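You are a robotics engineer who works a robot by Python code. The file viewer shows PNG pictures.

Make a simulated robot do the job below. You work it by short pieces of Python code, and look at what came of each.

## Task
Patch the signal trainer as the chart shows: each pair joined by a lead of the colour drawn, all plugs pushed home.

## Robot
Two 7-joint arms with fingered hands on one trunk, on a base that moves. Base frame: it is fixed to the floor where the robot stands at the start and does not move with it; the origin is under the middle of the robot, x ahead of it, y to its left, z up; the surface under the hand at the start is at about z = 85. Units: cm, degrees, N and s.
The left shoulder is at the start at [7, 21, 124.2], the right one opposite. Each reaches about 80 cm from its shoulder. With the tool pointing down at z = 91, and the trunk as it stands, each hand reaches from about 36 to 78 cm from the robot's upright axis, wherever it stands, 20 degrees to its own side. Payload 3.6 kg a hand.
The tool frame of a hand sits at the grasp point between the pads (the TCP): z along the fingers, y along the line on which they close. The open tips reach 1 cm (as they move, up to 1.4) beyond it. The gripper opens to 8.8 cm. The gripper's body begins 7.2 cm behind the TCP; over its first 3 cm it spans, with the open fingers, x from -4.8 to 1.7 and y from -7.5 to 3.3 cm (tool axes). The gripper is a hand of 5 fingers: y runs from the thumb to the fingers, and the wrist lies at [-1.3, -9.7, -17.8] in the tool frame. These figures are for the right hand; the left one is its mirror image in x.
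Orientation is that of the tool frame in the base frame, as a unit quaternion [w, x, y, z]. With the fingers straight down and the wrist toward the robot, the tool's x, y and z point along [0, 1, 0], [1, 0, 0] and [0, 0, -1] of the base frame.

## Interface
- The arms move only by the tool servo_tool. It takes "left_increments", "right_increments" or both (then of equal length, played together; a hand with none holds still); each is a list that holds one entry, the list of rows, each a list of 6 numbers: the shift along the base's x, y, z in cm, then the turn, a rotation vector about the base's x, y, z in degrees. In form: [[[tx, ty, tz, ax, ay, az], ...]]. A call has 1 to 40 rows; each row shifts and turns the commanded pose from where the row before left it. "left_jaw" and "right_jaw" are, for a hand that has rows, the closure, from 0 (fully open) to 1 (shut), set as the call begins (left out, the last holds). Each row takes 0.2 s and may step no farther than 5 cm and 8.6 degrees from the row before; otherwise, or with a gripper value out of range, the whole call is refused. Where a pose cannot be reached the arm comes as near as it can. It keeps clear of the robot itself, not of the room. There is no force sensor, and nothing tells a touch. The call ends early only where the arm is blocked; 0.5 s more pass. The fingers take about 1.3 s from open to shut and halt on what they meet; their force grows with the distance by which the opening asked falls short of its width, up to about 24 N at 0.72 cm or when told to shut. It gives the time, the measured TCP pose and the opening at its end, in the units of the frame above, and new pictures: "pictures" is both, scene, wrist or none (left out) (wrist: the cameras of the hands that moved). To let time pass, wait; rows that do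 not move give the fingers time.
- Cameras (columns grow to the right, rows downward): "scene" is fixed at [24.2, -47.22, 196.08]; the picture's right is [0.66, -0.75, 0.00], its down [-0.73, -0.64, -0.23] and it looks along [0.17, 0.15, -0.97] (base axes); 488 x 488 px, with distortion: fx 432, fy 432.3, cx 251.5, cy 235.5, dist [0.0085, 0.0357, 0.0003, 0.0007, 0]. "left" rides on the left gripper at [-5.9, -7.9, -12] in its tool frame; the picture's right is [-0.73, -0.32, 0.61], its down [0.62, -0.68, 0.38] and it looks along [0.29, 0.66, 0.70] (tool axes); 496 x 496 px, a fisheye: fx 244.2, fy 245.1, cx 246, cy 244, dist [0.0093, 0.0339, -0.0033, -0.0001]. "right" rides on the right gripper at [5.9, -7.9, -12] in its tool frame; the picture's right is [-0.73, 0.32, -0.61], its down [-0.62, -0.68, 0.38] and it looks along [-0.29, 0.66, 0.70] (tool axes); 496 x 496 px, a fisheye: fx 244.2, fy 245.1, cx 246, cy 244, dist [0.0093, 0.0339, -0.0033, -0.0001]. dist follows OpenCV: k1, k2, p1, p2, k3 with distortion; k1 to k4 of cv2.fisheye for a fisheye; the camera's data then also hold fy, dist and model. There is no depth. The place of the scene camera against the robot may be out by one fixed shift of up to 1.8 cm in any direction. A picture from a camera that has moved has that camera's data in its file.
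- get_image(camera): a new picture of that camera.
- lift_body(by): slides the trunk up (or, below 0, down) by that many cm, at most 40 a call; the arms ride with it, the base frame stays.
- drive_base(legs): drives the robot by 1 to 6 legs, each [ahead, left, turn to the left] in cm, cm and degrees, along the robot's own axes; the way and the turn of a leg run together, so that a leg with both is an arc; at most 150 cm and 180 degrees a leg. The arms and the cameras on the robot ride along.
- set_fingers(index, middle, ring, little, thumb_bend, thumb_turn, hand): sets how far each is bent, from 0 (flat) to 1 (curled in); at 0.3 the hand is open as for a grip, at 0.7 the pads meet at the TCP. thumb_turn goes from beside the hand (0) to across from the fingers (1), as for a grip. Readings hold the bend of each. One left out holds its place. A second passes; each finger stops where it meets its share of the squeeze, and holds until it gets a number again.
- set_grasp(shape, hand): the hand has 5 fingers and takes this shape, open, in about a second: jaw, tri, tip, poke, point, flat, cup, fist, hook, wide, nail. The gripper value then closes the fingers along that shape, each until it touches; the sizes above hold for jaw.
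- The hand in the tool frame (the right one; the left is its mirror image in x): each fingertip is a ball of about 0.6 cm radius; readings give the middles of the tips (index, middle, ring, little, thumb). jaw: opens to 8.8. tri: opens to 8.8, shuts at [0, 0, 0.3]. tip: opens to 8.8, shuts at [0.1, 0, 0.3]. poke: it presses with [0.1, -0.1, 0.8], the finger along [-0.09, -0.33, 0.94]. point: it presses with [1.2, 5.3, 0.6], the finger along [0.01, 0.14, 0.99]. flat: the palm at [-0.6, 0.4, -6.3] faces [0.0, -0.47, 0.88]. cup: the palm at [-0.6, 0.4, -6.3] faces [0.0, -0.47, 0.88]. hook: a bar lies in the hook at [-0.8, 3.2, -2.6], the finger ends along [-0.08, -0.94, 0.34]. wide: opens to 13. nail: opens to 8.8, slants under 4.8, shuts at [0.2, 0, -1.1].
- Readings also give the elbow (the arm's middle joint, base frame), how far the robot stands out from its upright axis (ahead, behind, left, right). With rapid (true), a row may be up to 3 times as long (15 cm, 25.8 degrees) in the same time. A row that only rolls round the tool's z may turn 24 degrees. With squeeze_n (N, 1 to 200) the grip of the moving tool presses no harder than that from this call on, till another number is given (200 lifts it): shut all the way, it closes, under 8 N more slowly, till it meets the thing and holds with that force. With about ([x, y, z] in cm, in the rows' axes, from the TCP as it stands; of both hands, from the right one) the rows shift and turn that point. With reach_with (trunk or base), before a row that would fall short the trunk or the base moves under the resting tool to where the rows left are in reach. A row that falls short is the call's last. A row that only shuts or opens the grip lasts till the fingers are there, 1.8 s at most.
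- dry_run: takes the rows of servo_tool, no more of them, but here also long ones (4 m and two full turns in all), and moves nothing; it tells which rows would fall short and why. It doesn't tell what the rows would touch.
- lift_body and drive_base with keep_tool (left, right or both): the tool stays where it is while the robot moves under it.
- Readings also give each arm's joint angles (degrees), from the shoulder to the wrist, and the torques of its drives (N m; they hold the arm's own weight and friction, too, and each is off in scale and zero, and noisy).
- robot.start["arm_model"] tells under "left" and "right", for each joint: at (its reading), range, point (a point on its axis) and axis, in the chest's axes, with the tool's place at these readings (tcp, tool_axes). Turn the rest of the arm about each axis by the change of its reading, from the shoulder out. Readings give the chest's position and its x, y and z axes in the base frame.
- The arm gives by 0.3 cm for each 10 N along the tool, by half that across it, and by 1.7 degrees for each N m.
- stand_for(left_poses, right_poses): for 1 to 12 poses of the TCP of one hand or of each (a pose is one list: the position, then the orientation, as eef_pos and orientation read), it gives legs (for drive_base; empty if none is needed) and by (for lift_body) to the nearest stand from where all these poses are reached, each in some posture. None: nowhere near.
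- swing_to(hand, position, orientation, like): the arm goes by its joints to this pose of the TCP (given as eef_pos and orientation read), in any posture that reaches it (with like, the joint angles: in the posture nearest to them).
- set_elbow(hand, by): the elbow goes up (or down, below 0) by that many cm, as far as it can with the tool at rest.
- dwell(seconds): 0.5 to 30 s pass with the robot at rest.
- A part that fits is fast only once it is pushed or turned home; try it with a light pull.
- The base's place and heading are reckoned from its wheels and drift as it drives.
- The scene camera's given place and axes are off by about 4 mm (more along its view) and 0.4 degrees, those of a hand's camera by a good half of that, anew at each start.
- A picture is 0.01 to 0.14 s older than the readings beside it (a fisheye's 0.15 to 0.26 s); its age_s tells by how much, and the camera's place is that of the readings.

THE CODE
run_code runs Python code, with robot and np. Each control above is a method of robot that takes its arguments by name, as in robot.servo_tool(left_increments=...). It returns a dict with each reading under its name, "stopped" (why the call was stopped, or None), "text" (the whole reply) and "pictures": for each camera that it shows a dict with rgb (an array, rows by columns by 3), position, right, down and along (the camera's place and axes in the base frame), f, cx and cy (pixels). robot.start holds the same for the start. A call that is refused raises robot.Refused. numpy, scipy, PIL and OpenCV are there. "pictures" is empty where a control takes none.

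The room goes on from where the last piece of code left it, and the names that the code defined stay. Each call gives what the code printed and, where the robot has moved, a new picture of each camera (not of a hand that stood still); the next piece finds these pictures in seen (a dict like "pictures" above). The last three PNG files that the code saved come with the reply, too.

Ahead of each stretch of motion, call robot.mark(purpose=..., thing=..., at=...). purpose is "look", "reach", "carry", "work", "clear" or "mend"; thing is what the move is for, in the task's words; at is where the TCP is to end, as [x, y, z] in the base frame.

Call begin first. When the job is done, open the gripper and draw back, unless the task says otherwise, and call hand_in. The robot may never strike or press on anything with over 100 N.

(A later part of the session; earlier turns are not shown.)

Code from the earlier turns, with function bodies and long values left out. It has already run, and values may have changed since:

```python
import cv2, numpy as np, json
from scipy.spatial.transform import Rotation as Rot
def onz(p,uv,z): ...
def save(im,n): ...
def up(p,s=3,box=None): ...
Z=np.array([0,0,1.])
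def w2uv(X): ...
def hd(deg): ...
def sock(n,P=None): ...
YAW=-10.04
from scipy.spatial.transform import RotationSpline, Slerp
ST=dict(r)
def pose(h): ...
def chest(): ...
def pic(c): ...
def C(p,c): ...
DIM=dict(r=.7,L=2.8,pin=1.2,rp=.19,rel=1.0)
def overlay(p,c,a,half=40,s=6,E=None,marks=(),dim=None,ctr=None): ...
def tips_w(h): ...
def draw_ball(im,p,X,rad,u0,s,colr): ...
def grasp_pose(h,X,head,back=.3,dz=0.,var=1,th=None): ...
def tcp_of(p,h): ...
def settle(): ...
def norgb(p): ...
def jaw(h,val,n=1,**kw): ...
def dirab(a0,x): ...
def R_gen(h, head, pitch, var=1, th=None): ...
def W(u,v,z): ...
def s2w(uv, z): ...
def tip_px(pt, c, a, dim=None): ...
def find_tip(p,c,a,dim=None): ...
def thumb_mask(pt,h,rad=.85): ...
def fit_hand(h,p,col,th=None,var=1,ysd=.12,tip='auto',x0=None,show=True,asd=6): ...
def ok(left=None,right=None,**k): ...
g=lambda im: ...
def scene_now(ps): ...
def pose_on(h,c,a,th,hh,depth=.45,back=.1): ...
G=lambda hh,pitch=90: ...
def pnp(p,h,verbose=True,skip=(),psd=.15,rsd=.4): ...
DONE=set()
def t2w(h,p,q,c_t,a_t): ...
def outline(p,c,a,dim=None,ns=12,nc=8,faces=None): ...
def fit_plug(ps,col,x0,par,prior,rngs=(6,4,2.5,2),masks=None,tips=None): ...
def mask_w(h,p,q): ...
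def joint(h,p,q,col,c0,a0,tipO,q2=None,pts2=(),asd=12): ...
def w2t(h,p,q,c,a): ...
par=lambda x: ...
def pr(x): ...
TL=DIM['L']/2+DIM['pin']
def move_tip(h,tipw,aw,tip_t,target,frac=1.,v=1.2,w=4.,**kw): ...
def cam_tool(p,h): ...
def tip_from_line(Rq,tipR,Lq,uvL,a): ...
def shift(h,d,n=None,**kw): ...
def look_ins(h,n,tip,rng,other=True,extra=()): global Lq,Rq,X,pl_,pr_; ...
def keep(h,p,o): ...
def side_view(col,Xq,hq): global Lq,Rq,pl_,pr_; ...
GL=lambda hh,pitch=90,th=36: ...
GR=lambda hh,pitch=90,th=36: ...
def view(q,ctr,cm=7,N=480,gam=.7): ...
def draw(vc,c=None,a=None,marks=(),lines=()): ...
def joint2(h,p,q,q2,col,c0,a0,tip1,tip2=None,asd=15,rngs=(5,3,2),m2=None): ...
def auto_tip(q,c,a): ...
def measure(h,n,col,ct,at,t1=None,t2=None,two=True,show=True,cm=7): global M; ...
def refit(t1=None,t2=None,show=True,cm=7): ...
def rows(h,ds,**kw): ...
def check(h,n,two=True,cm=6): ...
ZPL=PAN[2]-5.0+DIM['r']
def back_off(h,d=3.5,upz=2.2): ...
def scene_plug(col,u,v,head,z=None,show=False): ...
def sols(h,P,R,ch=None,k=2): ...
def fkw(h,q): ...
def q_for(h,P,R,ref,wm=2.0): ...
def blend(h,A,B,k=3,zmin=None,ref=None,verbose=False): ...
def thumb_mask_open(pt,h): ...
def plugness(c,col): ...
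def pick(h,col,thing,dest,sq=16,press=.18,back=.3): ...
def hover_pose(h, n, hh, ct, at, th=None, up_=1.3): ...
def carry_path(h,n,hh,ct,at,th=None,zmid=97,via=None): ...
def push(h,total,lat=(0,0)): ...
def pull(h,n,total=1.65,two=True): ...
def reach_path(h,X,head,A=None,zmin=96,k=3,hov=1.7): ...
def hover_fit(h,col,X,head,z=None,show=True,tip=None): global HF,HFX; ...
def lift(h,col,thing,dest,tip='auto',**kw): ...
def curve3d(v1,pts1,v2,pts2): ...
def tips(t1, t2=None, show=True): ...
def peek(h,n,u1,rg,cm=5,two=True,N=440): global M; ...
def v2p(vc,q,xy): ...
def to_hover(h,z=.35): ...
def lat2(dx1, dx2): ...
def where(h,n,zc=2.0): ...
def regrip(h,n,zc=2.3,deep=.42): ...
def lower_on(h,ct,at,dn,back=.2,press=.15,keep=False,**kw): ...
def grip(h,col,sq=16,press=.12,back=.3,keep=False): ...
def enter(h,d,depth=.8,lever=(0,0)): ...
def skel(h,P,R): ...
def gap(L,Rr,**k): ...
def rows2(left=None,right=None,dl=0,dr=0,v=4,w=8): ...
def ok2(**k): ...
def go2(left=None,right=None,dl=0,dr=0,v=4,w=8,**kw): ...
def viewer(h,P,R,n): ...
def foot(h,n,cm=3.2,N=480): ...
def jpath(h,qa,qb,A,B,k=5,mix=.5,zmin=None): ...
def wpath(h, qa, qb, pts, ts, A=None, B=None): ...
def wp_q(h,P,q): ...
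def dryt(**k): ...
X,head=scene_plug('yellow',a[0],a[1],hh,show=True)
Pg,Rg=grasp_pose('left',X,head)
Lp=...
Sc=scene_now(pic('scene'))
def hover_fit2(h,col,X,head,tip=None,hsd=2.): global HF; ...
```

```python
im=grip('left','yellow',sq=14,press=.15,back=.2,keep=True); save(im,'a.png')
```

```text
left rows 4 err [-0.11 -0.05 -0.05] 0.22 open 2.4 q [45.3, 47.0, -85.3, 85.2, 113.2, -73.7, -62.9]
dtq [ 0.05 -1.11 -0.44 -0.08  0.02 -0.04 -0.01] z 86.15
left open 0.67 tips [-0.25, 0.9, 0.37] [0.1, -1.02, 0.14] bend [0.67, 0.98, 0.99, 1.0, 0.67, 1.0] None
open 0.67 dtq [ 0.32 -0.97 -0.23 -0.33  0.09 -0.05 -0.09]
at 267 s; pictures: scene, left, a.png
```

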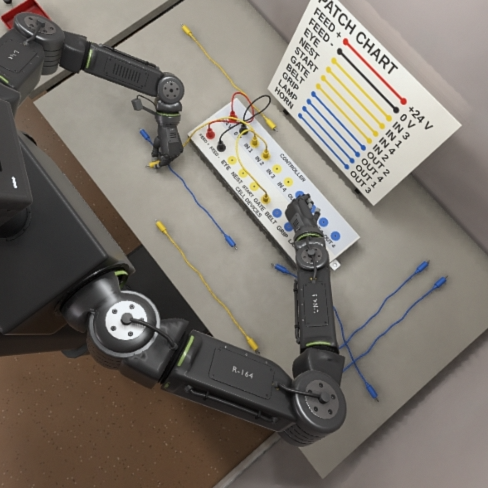

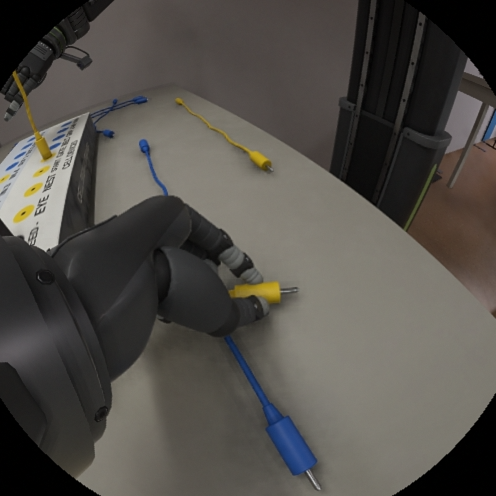

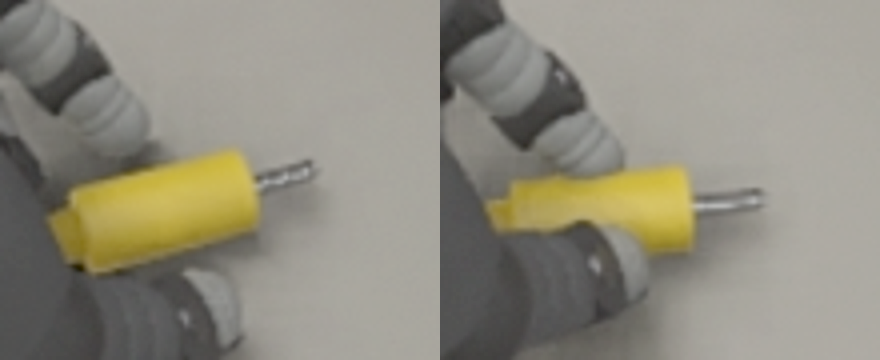

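```python
p=pic('left'); ct,at,xt,im=fit_hand('left',p,'yellow',show=False); save(g(im),'a.png')
```

```text
in hand c [-0.01 -0.12  0.3 ] a [-0.71 -0.2   0.67] dang [ -5.47 -11.62] n 22 rms 0.34 | ahead 0.06, outward 0.01, y -0.11 sd [0.03 0.06 0.1  0.96 0.71] tip [297.61 289.5 ]
at 267 s; pictures: a.png
```

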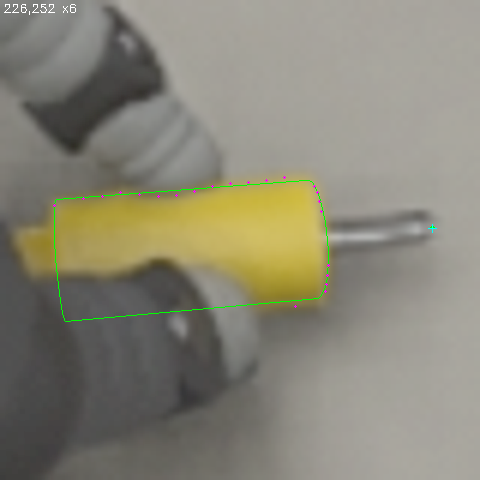

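```python
P,R=pose('left')
Lp=[(P+2.5*Z+W(.3,-.3,0),R),(W(42.5,3,93.5),GL(-3,38,39)),(W(47,-4.5,95.5),GL(3,72,40)),(W(53,-8.6,95),GL(6,90,40))]
for P,R in Lp: print(sols('left',P,R))
print(dryt(left=Lp,v=3,w=7))
robot.mark(purpose='carry',thing='free plug of the yellow lead to NEST',at=[float(x) for x in sock('NEST')+[0,0,1.7]])
go2(left=Lp,v=3,w=7)
p=pic('left'); ct,at,xt,im=fit_hand('left',p,'yellow',show=False); save(g(im),'a.png')
```

```text
[[75, 43, -126, 89, 140, -58, -73, 21], [75, 43, -126, 89, -40, 58, 107, 21]]
[[36, 59, -69, 124, 77, -52, -40, 20], [36, 59, -69, 124, -103, 52, 140, 20]]
[[-8, 22, -30, 132, 25, -67, -58, 12], [-8, 22, -30, 132, -155, 67, 122, 9]]
[[-11, 6, -29, 121, 9, -50, -74, 23], [81, 24, -133, 121, 163, 61, -131, 1]]
OK 16
left rows 16 err [ 0.26 -0.23  0.15] 0.39 open 0.01 q [32.0, 36.6, -78.7, 121.5, -8.9, -50.2, -5.2]
in hand c [-0.38  0.03 -0.24] a [-0.61  0.14  0.78] dang [-14.39   8.63] n 10 rms 0.51 | ahead -0.16, outward -0.59, y 0.05 sd [0.07 0.13 0.2  1.01 0.89] tip [289.8  275.26]
at 273 s; pictures: scene, left, a.png
```

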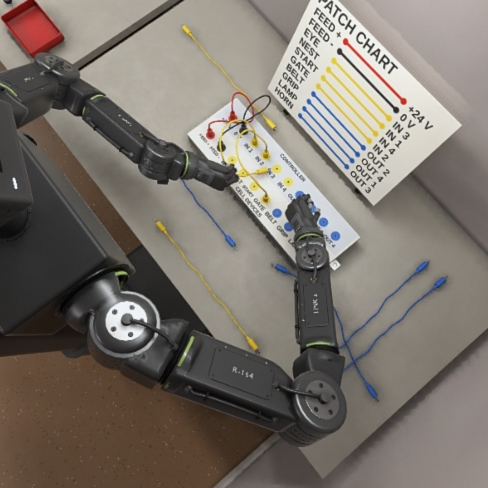

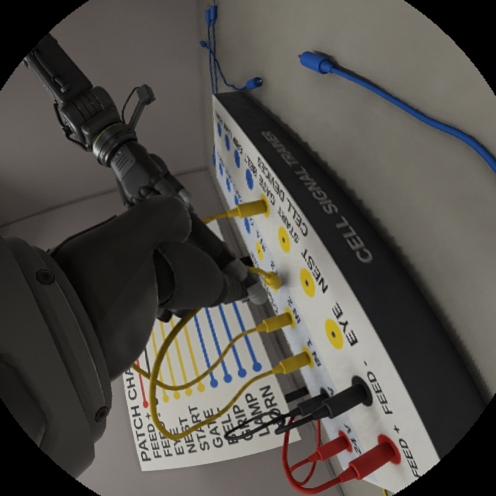

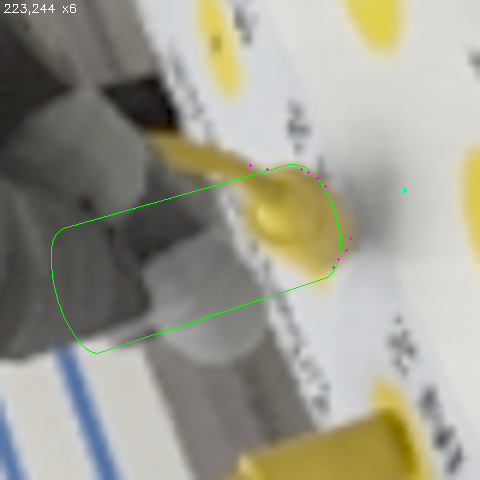

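```python
pl=pic('left'); ql,_=pnp(pl,'left',psd=.4,verbose=False); pr_=pic('right'); qr,_=pnp(pr_,'right',psd=.4,verbose=False); Sc=scene_now(pic('scene'))
ctr=W(58,-9,95)
v1=view(ql,ctr,20,600); v2=view(qr,ctr,24,600)
save(np.hstack([g(v1['rgb']),v2['rgb']]),'a.png'); save(up(Sc,9,(195,110,295,210)),'b.png')
print(ST['left_fingertips'],ST['left_bend'])
```

```text
[[-0.2, 0.42, 0.27], [0.73, -0.4, -4.19], [2.16, -0.61, -4.97], [3.07, -0.78, -5.39], [0.31, -0.53, 0.21]] [0.71, 0.95, 0.97, 0.98, 0.7, 1.0]
at 278 s; pictures: a.png, b.png
```

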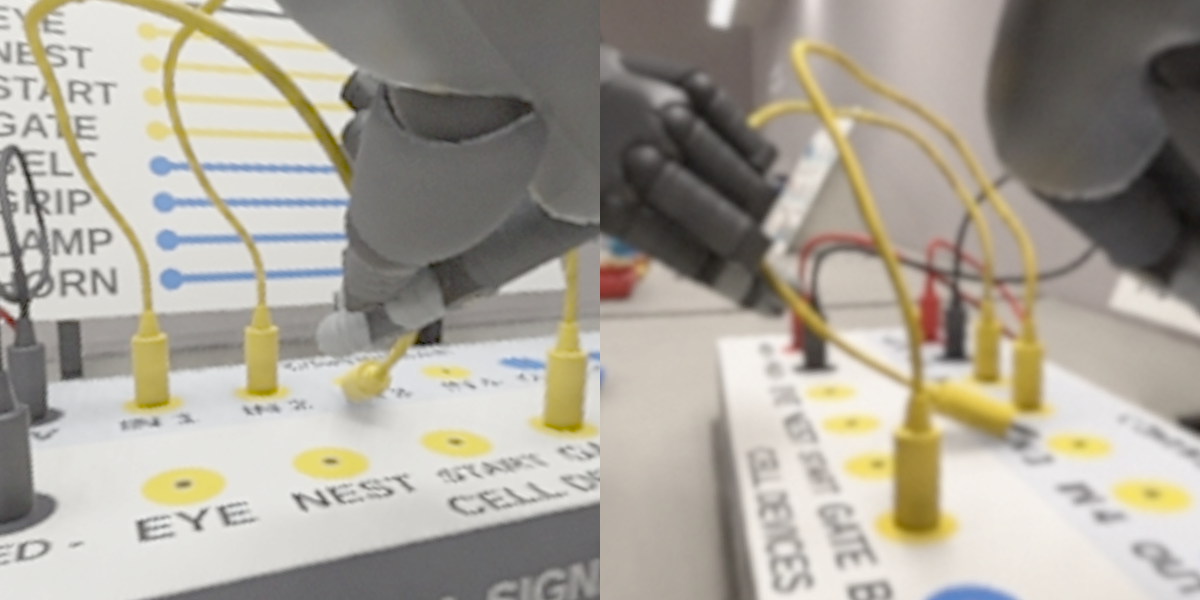

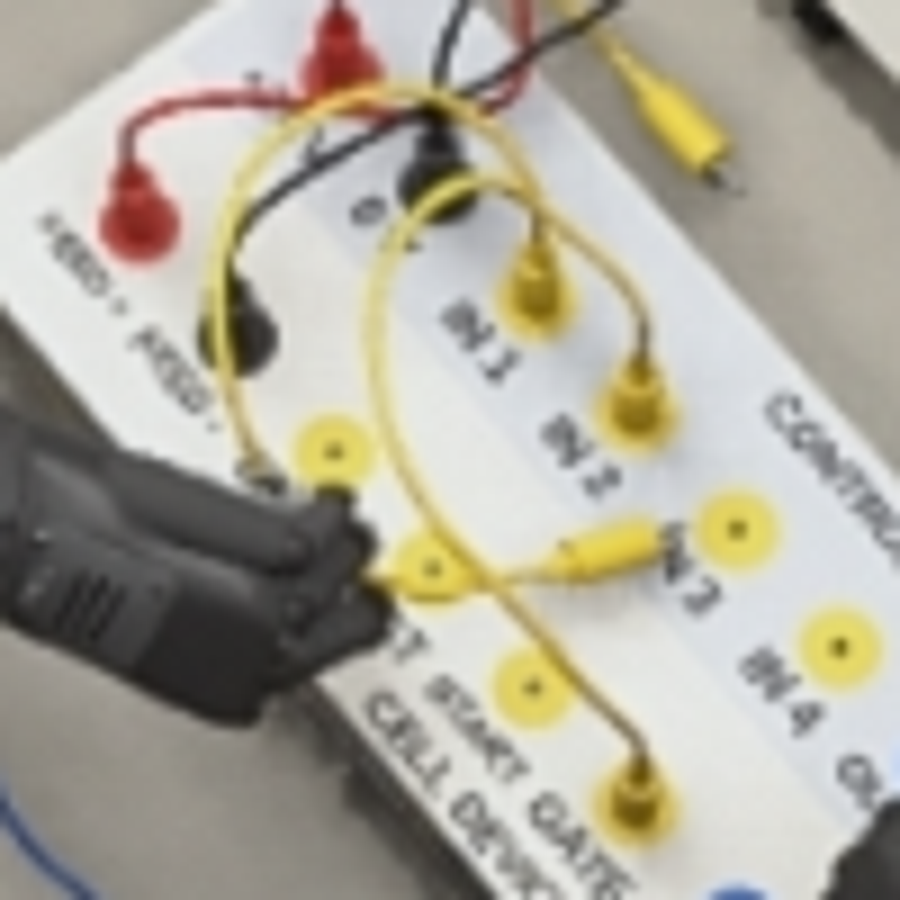

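```python
Lp=[(W(48,-8.5,97),GL(10,85,40)),(W(42.5,-10,96),GL(25,55,39)),(W(39,-13,93),GL(40,25,38))]
for P,R in Lp: print(sols('left',P,R))
print(dryt(left=Lp,v=2.6,w=7))
for u,v,hh in ((38,-15,205),(40,-20,220),(36,-8,190),(38,0,175)):
    print(u,v,hh,sols('left',*grasp_pose('left',W(u,v,ZPL),hh+YAW)))
```

```text
[[-23, -5, -27, 132, 3, -59, -80, 12], [59, 34, -109, 132, 170, 68, -155, -6]]
[[63, 31, -108, 134, 14, -70, 47, 10], [63, 31, -108, 134, -166, 70, -133, -2]]
[[28, 33, -75, 127, 25, -63, 38, 17], [28, 33, -75, 127, -155, 63, -142, 9]]
OK 14
38 -15 205 [[48, 29, -100, 97, 92, -27, -6, 47], [70, 20, -130, 97, -24, 7, 130, 17]]
40 -20 220 [[35, 25, -85, 97, 59, -30, 25, 47], [51, 23, -105, 97, -127, 17, -134, 37]]
36 -8 190 [[53, 35, -104, 98, 112, -37, -33, 43], [61, 33, -116, 98, -57, 30, 141, 31]]
38 0 175 [[59, 38, -108, 90, 124, -54, -56, 27], [59, 38, -108, 90, -56, 54, 124, 27]]
at 280 s; pictures: scene
```

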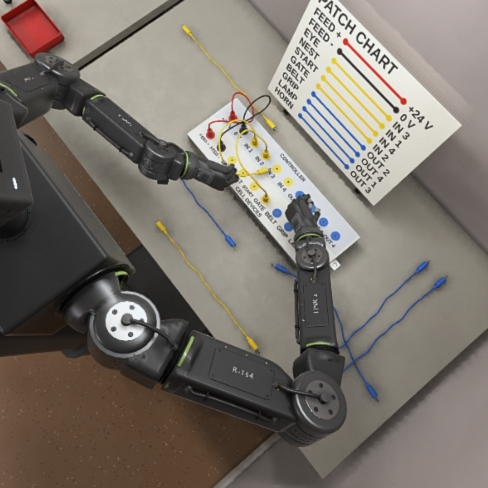

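```python
robot.mark(purpose='mend',thing='slipped plug of the yellow lead',at=[float(x) for x in W(39,-13,93)])
go2(left=[(W(48,-8.5,97),GL(12,80,40)),(W(42,-11,96),GL(28,48,39))],v=2.4,w=7)
pr_=pic('right'); qr,_=pnp(pr_,'right',psd=.4,verbose=False); Sc=scene_now(pic('scene'))
save(np.hstack([view(qr,W(48,-10,94),30,700)['rgb'],up(Sc,5,(150,100,290,240))]),'a.png')
```

```text
left rows 9 err [-0.3   0.02 -0.22] 0.27 open 0.01 q [23.6, 29.1, -68.8, 132.9, 15.8, -77.4, 15.3]
at 287 s; pictures: scene, left, a.png
```

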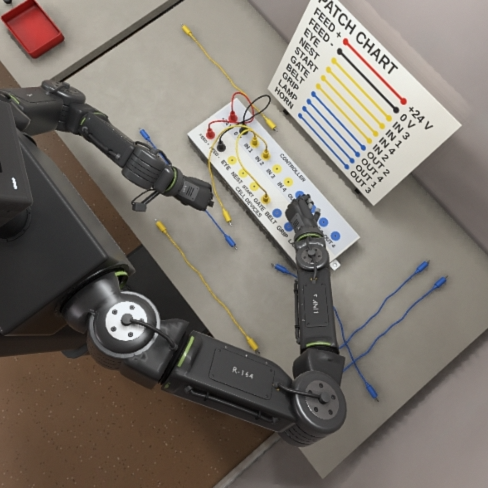

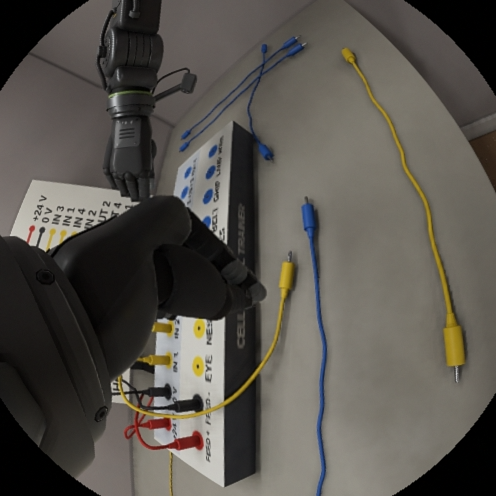

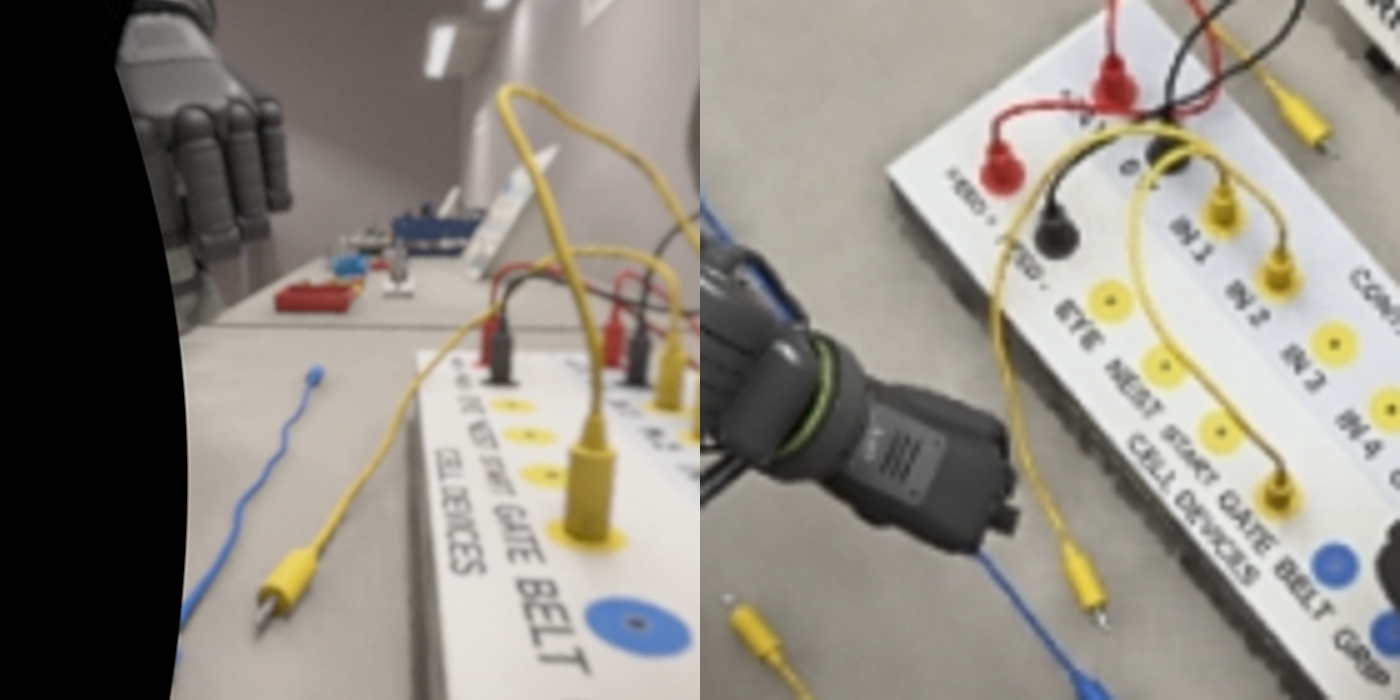

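```python
a=w2uv(s2w((150+(1083-700)/5-.5,100+577/5-.5),ZPL)); b=w2uv(s2w((150+(1105-700)/5-.5,100+628/5-.5),ZPL)); hh=np.degrees(np.arctan2(b[1]-a[1],b[0]-a[0])); print(a,b,hh)
X,head=scene_plug('yellow',a[0],a[1],hh,show=True)
Pg,Rg=grasp_pose('left',X,head); print(sols('left',Pg,Rg))
P,R=pose('left'); Lp=[(Pg+6*Z+W(-.8,1,0),Slerp([0,1],Rot.from_matrix([R,Rg]))(.8).as_matrix()),(Pg+1.9*Z,Rg)]
print(dryt(left=Lp,v=3,w=7.5))
```

```text
[ 46.12 -14.42  85.76] [ 45.31 -17.34  85.76] -105.48465853968109
plug uvz [ 46.03 -14.64  85.76] head(table) -103.7 n 34 rms 0.16 sd [0.03 0.04 0.02 1.84]
[[-2, 19, -43, 106, 21, -41, 41, 38], [-12, 6, -29, 106, -155, 47, -160, 9]]
OK 11
at 290 s; pictures: scene, a.png
```

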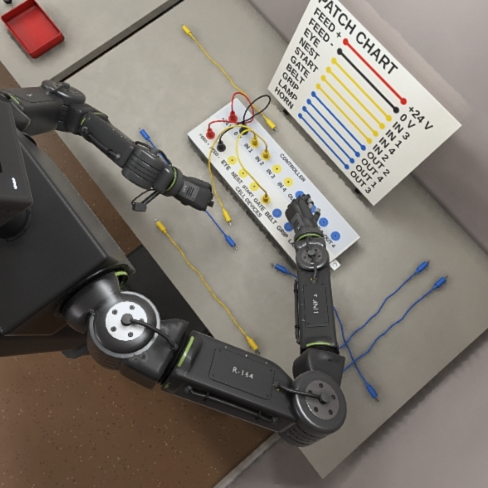

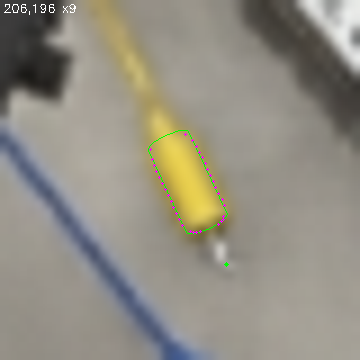

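```python
Pg,Rg=grasp_pose('left',X,-100.5+YAW)
Lp=[(Pg+6*Z+W(-1.2,1,0),Slerp([0,1],Rot.from_matrix([R,Rg]))(.85).as_matrix()),(Pg+1.9*Z,Rg)]
robot.mark(purpose='mend',thing='slipped plug of the yellow lead',at=[float(x) for x in Pg])
go2(left=Lp,v=3,w=7.5,left_jaw=.71)
hover_fit('left','yellow',X,head)
```

```text
left rows 11 err [ 0.12 -0.05  0.04] 0.35 open 2.45 q [-1.8, 20.9, -45.5, 111.1, 13.9, -43.4, 51.5]
plug [ 46.1  -14.82  85.79] head -107.6 tool [0.79 0.1  1.99] n 22 rms 0.35 tip [297.47 294.82]
at 294 s; pictures: scene, left, a.png
```

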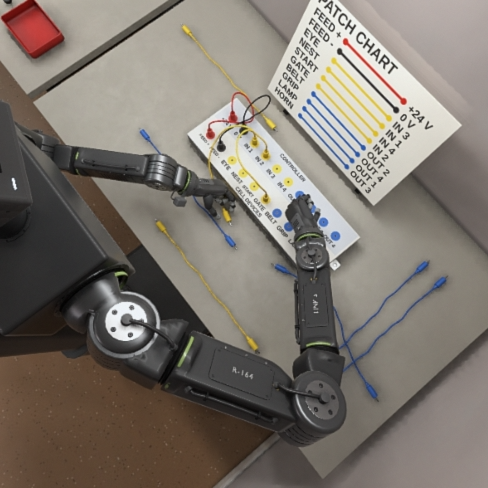

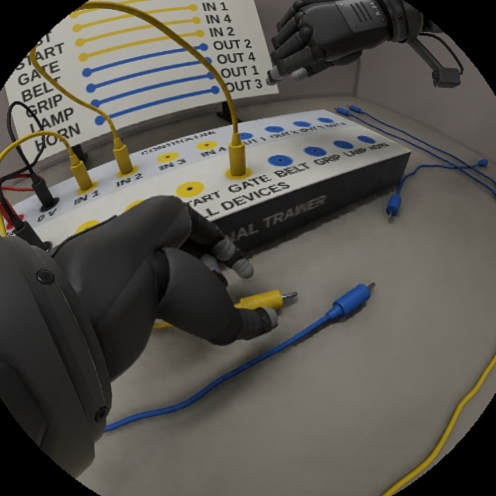

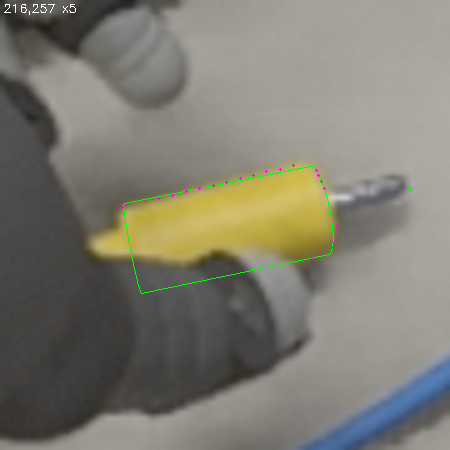

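```python
im=grip('left','yellow',sq=10,press=.3,back=.3,keep=True); save(im,'a.png')
```

```text
left rows 5 err [-0.15  0.2   0.14] 0.23 open 2.89 q [-1.7, 20.2, -46.1, 106.7, 13.9, -39.4, 50.5]
dtq [-2.98  1.91 -0.74 -3.45 -0.29 -1.25 -0.23] z 85.9
left open 1.57 tips [-0.1, 1.08, 0.15] [-0.09, -0.92, 0.08] bend [0.66, 0.99, 1.0, 1.0, 0.64, 1.0] None
open 1.57 dtq [-2.38  2.1  -1.29 -2.62 -0.04 -1.17 -0.15]
at 296 s; pictures: scene, left, a.png
```

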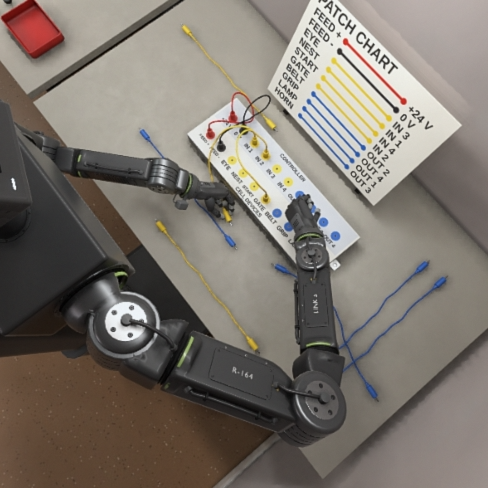

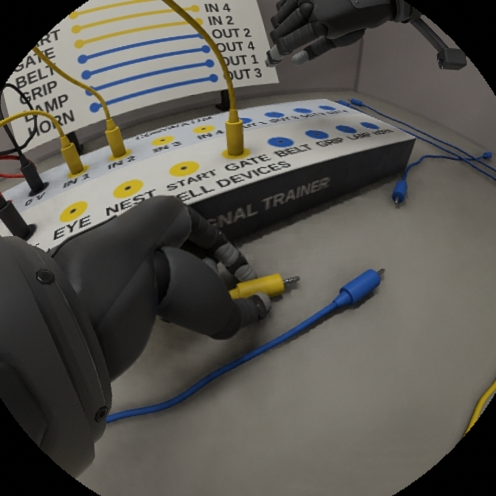

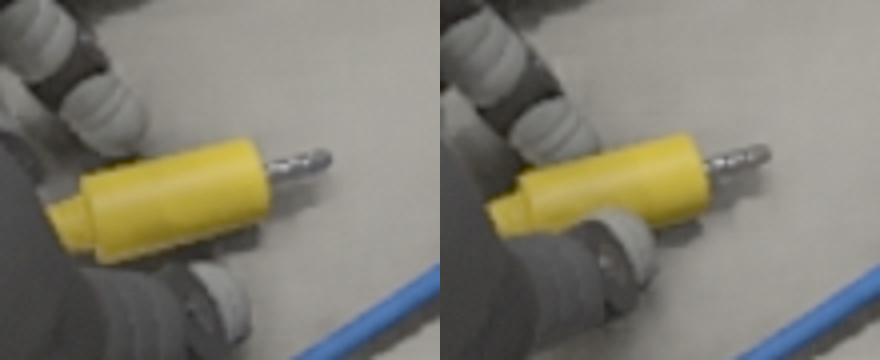

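```python
robot.mark(purpose='carry',thing='free plug of the yellow lead to NEST',at=[float(x) for x in sock('NEST')+[0,0,1.7]])
rows('left',[[0,0,.25],[0,0,.2],[0,0,.6],[0,0,.8]],squeeze_n=11); settle(); print(ST['left_opening'],ST['left_fingertips'])
p=pic('left'); ct,at,xt,im=fit_hand('left',p,'yellow',show=False); save(g(im),'a.png')
```

```text
1.44 [[-0.04, 1.23, 0.26], [0.73, -0.23, -4.86], [2.13, -0.44, -5.51], [3.1, -0.51, -5.89], [-0.09, -0.99, 0.14]]
in hand c [-0.34 -0.03  0.3 ] a [-0.74 -0.04  0.67] dang [-4.01 -2.56] n 24 rms 0.22 | ahead 0.27, outward -0.20, y -0.02 sd [0.04 0.08 0.13 0.91 0.67] tip [298.85 279.77]
at 298 s; pictures: scene, left, a.png
```

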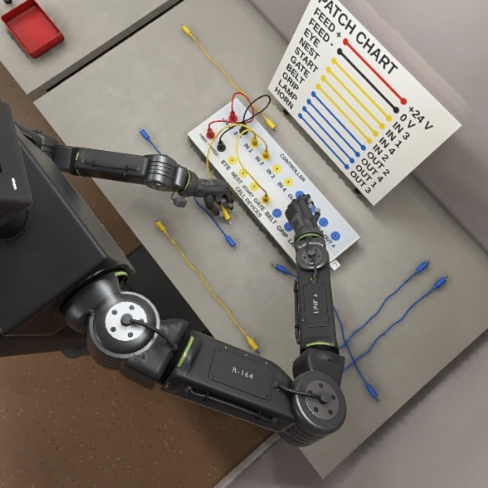

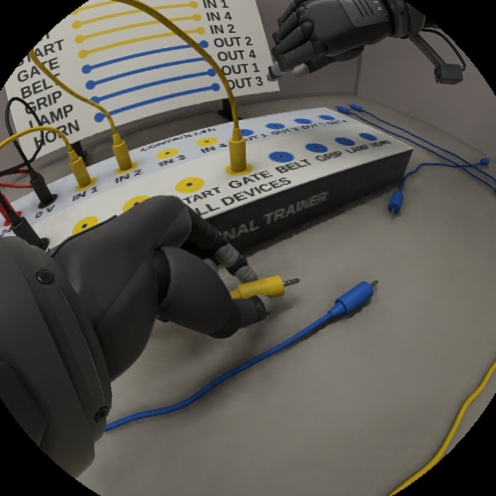

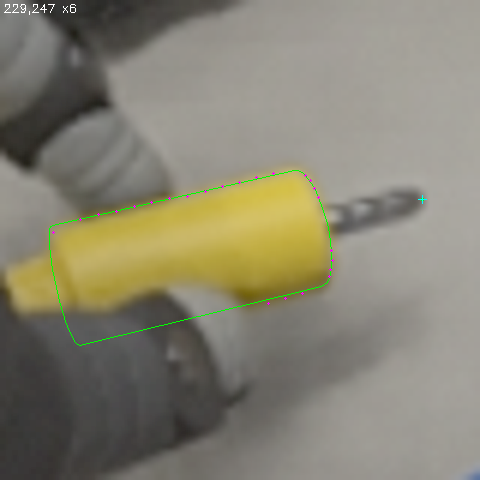

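```python
B=hover_pose('left','NEST',22,ct,at,40,1.1)
Lp=[(W(45.5,-14,91),GL(74,12,38)),(W(47,-13,95),GL(52,48,39)),(W(51.5,-10.8,95.8),GL(30,80,40)),B]
for P,R in Lp: print(sols('left',P,R))
print(dryt(left=Lp,v=2.6,w=6.5))
go2(left=Lp,v=2.6,w=6.5)
ct,at=measure('left','NEST','yellow',ct,at)
```

```text
[[46, 33, -96, 119, 6, -55, 98, 25], [2, 19, -48, 119, -171, 61, -134, -7]]
[[95, 4, -133, 122, 26, -65, 106, 14], [95, 4, -133, 122, -154, 65, -74, 10]]
[[-9, -3, -39, 120, -22, -64, -39, 17], [-14, -10, -34, 120, 158, 61, 132, 6]]
[[1, 10, -43, 114, -17, -54, -35, 27], [14, 20, -58, 114, 162, 59, 165, 2]]
OK 18
left rows 18 err [ 0.09 -0.22  0.2 ] 0.52 open 0.95 q [77.3, 16.4, -127.4, 114.7, -4.8, -74.0, 51.9]
NEST tip-socket [-0.17 -0.28  1.11] axis [-0.04  0.   -1.  ] tilt 2 | tool [-0.36  0.03  0.39] [-0.79 -0.01  0.62] n 33 rms 0.48 socks 10 10 open 0.95 tq [12.23, -0.84, 5.67, 1.16, -0.69, 0.04, 0.0] t 301.9
at 302 s; pictures: scene, left, a.png
```

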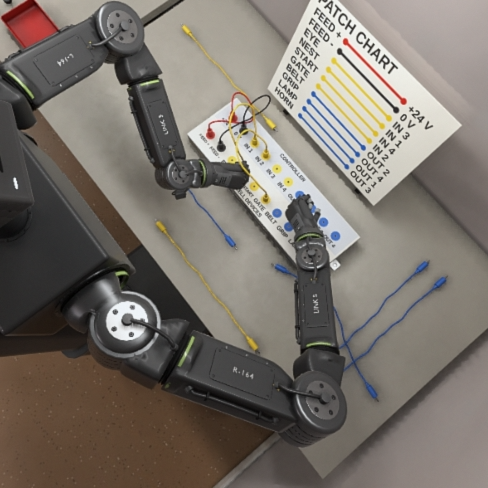

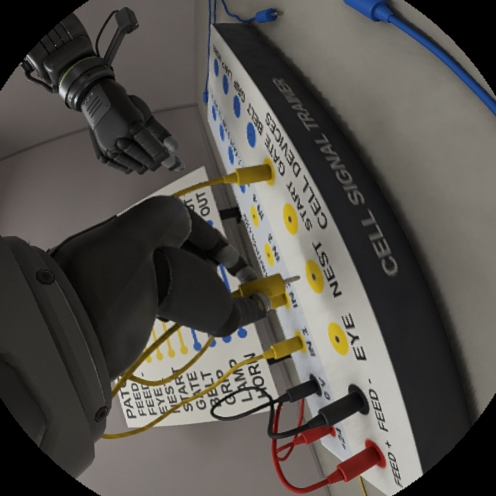

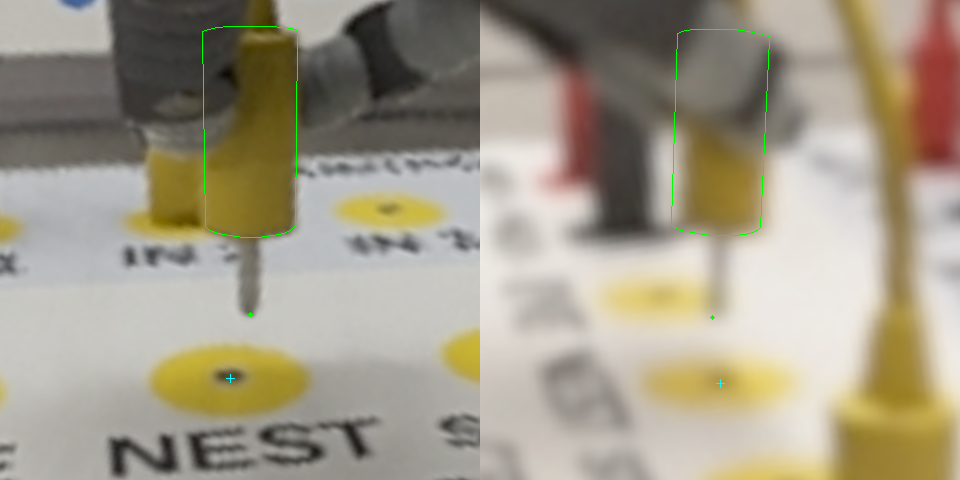

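```python
tips((249,315),(717,317))
robot.mark(purpose='work',thing='yellow plug into NEST',at=[float(x) for x in sock('NEST')+[0,0,1.5]])
to_hover('left',.3); peek('left','NEST',M['t1'],M['rg'])
```

```text
tip-socket [-0.1  -0.27  1.07] range 16.74 [299.37 276.43]
NEST tip-socket [-0.03  0.05  0.16] socks 8 10 open 1.01 tq [12.59, -0.47, 5.85, 2.02, -0.7, 0.04, -0.01] t 303.7
at 304 s; pictures: scene, left, a.png
```

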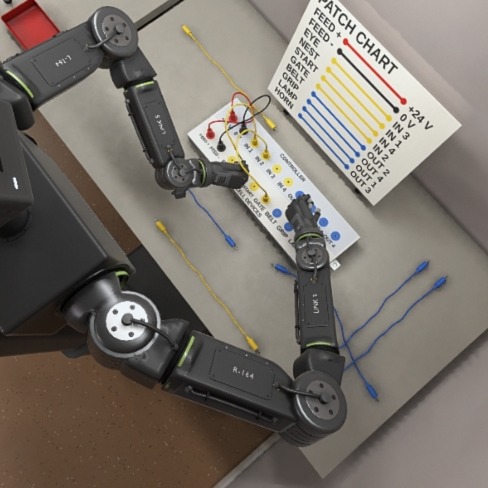

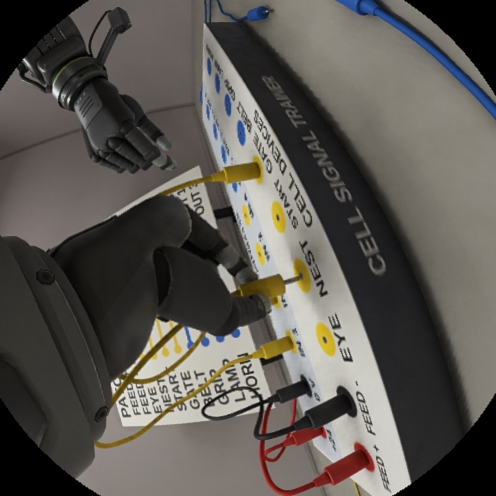

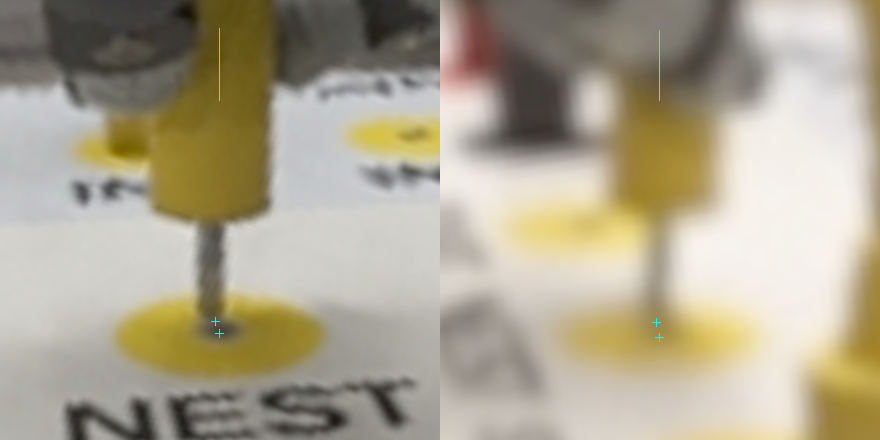

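```python
t0=np.array(ST['left_joint torques'])
enter('left',np.r_[lat2(-7,-2),-.16],depth=.8)
im=check('left','NEST'); print(np.array(ST['left_joint torques'])-t0); save(im,'a.png')
```

```text
corr uv [ 0.01 -0.08]
NEST open 0.93 tq [10.05, -0.66, 4.39, 1.35, -0.18, 0.28, 0.06] z 92.94 t 305.2
[-2.54 -0.19 -1.46 -0.67  0.52  0.24  0.07]
at 305 s; pictures: scene, left, a.png
```

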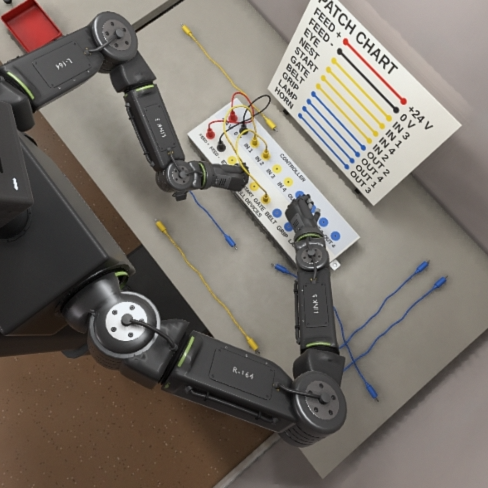

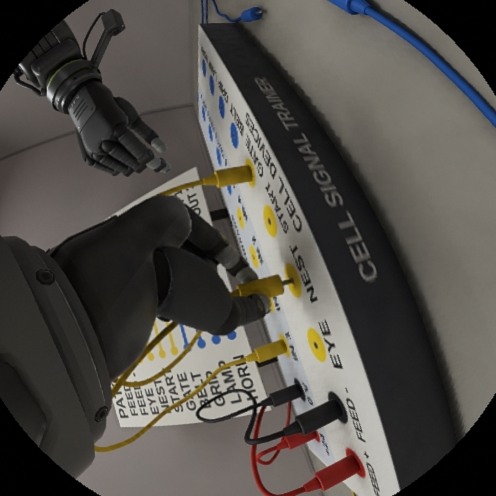

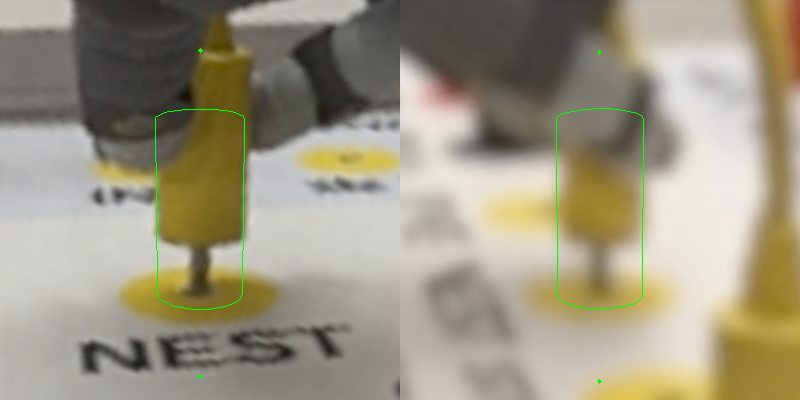

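```python
push('left',2.1,lat=(-.1,.06))
im=check('left','NEST'); print(np.array(ST['left_joint torques'])-t0); save(np.vstack([im,foot('left','NEST',N=400)]),'a.png')
```

```text
NEST open 0.81 tq [3.64, 1.24, -0.44, -0.76, 2.26, 1.64, 0.32] z 91.56 t 306.6
[-8.95  1.71 -6.29 -2.78  2.96  1.6   0.33]
at 307 s; pictures: scene, left, a.png
```

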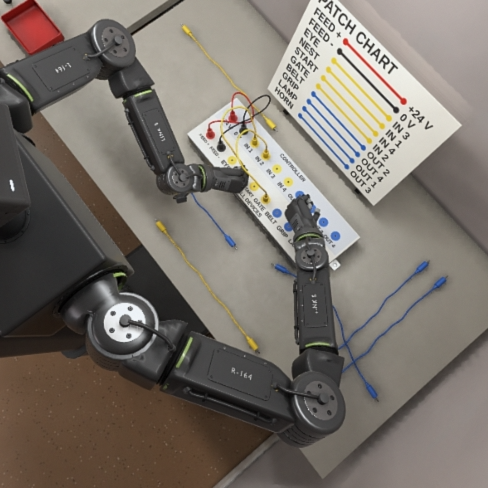

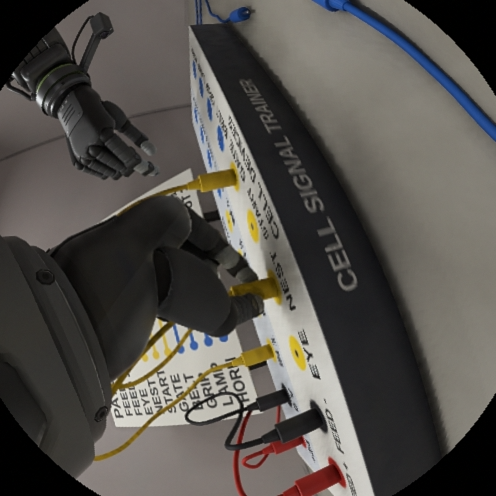

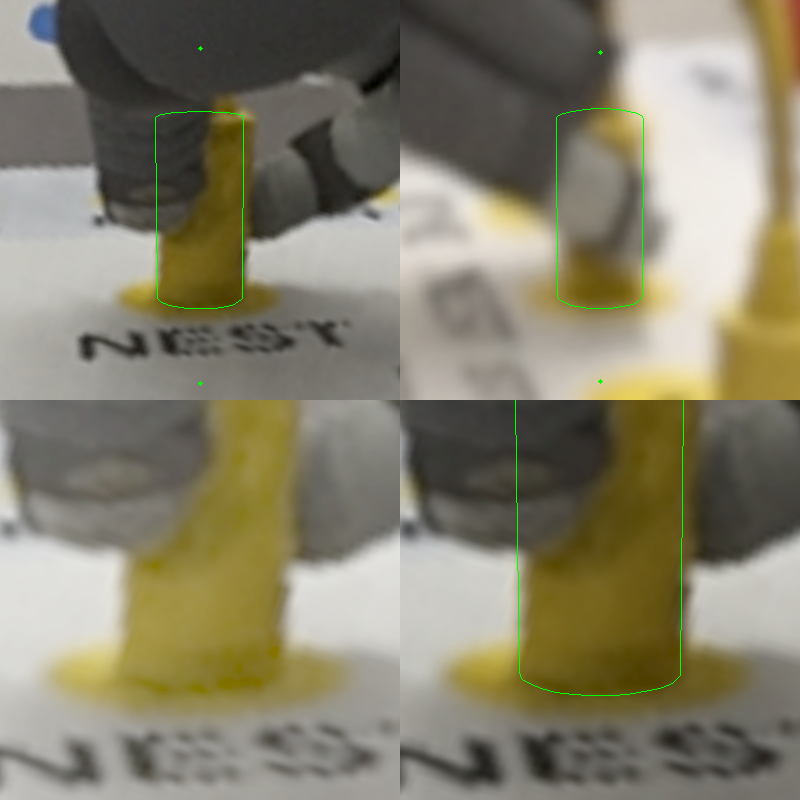

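```python
im=pull('left','NEST',1.6); print(np.array(ST['left_joint torques'])-t0); save(np.vstack([im,foot('left','NEST',N=400)]),'a.png')
Sc=scene_now(pic('scene')); save(up(Sc,5,(160,10,340,220)),'b.png')
```

```text
NEST open 0.87 tq [14.14, -0.96, 7.68, 2.36, -1.39, -0.49, -0.09] z 92.27 t 307.8
[ 1.55 -0.49  1.83  0.34 -0.69 -0.53 -0.08]
at 308 s; pictures: scene, left, a.png, b.png
```

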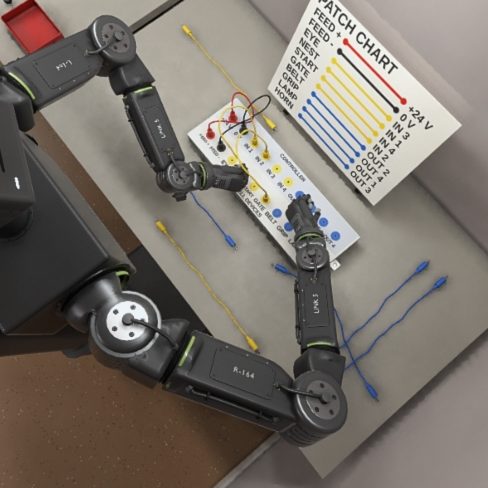

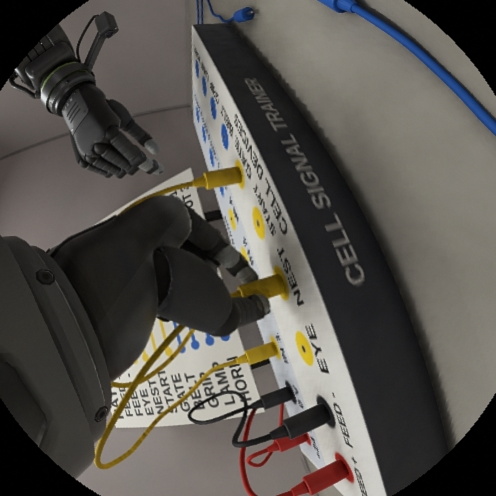

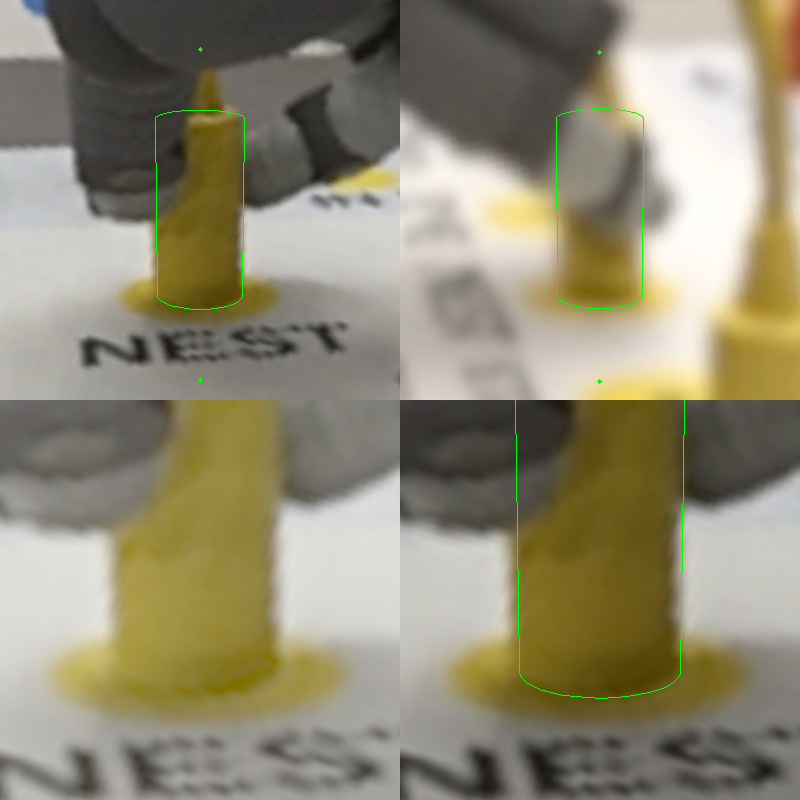

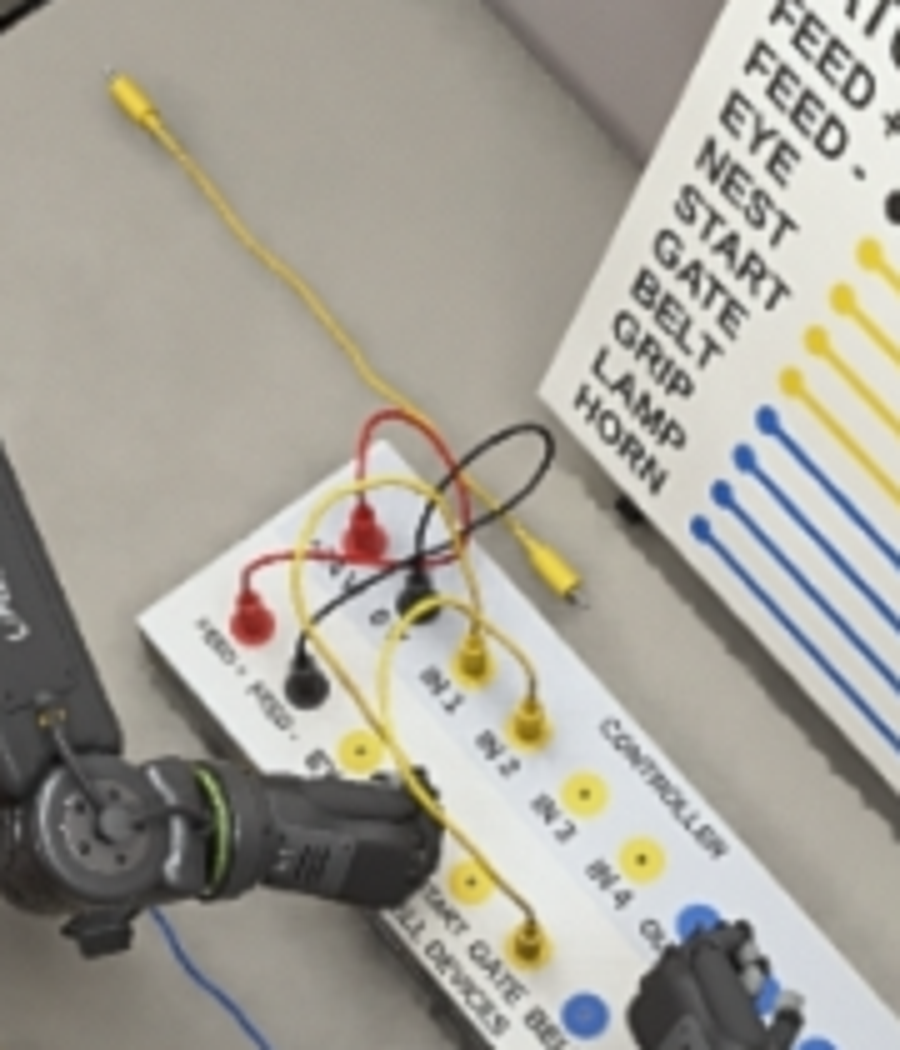

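```python
DONE.add('NEST')
for n in ('IN3','IN4','OUT1','OUT2','OUT3','OUT4'):
    for hh in (50,65,80):
        print(n,hh,sols('right',sock(n)+2.5*Z,GR(hh,90,40)))
X4,h4=scene_plug('yellow',30.9,-6.1,90)
print(sols('right',*grasp_pose('right',X4,h4)))
X4r,h4r=scene_plug('yellow',31,-44.5,-90)
for u,v,hh in ((31,-44.5,-90),(40,-36,-130),(42,-36,-150),(38,-29,-130)):
    print(u,v,hh,'R',sols('right',*grasp_pose('right',W(u,v,ZPL),hh+YAW)),'L',sols('left',*grasp_pose('left',W(u,v,ZPL),hh+YAW)))
print(w2uv(chest()[0]))
```

```text
IN3 50 [[47, 32, -66, 71, 118, -57, -149, 23], [67, 34, -102, 71, -27, 44, 15, 37]]
IN3 65 [[57, 26, -79, 56, 131, -71, -165, 7], [77, 23, -123, 56, -7, 62, -3, 19]]
IN3 80 [[72, 11, -122, 31, 168, -85, 171, -4], [74, 10, -132, 31, -3, 85, -12, -4]]
IN4 50 [[44, 36, -61, 71, 118, -62, -152, 19], [72, 38, -112, 71, -16, 47, 5, 34]]
IN4 65 [[56, 30, -76, 55, 130, -75, -168, 4], [76, 28, -122, 55, -9, 66, -5, 15]]
IN4 80 [[77, 10, -150, 31, -166, -89, 160, -8], [76, 13, -140, 31, 4, 88, -17, -7]]
OUT1 50 [[42, 39, -57, 68, 119, -68, -156, 13], [71, 42, -109, 68, -18, 53, 4, 28]]
OUT1 65 [[55, 33, -73, 52, 129, -81, -171, 0], [79, 29, -131, 52, -1, 71, -12, 10]]
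OUT1 80 [[72, 17, -128, 26, 172, -94, 163, -13], [74, 16, -138, 26, 1, 94, -20, -13]]
OUT2 50 [[47, 44, -65, 64, 129, -69, -164, 8], [75, 43, -119, 64, -8, 59, -4, 22]]
OUT2 65 [[73, 34, -117, 47, 166, -78, 171, -2], [77, 32, -129, 47, -4, 78, -13, 3]]
OUT2 80 None
OUT3 50 [[46, 45, -61, 58, 129, -76, -168, 4], [79, 43, -129, 58, 0, 66, -11, 15]]
OUT3 65 [[79, 29, -147, 38, -167, -86, 158, -5], [76, 31, -137, 38, 3, 86, -19, -5]]
OUT3 80 None
OUT4 50 [[82, 39, -149, 49, -162, -75, 159, -2], [75, 44, -126, 49, -2, 74, -12, 7]]
OUT4 65 [[68, 28, -131, 15, -180, -100, 160, -19], [68, 28, -131, 15, 0, 100, -20, -19]]
OUT4 80 None
plug uvz [30.79 -6.07 85.76] head(table) 90.8 n 34 rms 0.15 sd [0.02 0.04 0.02 1.78]
[[8, 39, -92, 122, -40, -55, 121, 22], [8, 39, -92, 122, 140, 55, -59, 22]]
plug uvz [ 30.83 -44.62  85.76] head(table) -90.0 n 34 rms 0.26 sd [0.02 0.04 0.02 1.64]
31 -44.5 -90 R [[75, 43, -143, 109, 84, -79, -94, 2], [75, 43, -143, 109, -96, 79, 86, 2]] L [[8, -24, -91, 61, -38, -57, 120, -1], [8, -24, -91, 61, 142, 57, -60, -1]]
40 -36 -130 R [[77, 33, -136, 81, 126, -75, -97, 6], [77, 33, -136, 81, -54, 75, 83, 6]] L [[37, -2, -91, 76, 30, -29, 62, 21], [25, -4, -76, 76, -149, 36, -138, 15]]
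42 -36 -150 R [[75, 38, -132, 73, 137, -75, -95, 6], [75, 38, -132, 73, -43, 75, 85, 6]] L [[45, -9, -92, 58, 87, -30, 1, 14], [63, -15, -124, 58, -36, 13, 158, 8]]
38 -29 -130 R [[74, 28, -130, 85, 123, -73, -86, 8], [74, 28, -130, 85, -57, 73, 94, 8]] L [[33, 11, -90, 92, 25, -32, 63, 34], [13, 7, -65, 92, -149, 43, -149, 15]]
[ 11.07  -9.36 131.13]
at 308 s; pictures: none, as the robot has not moved
```

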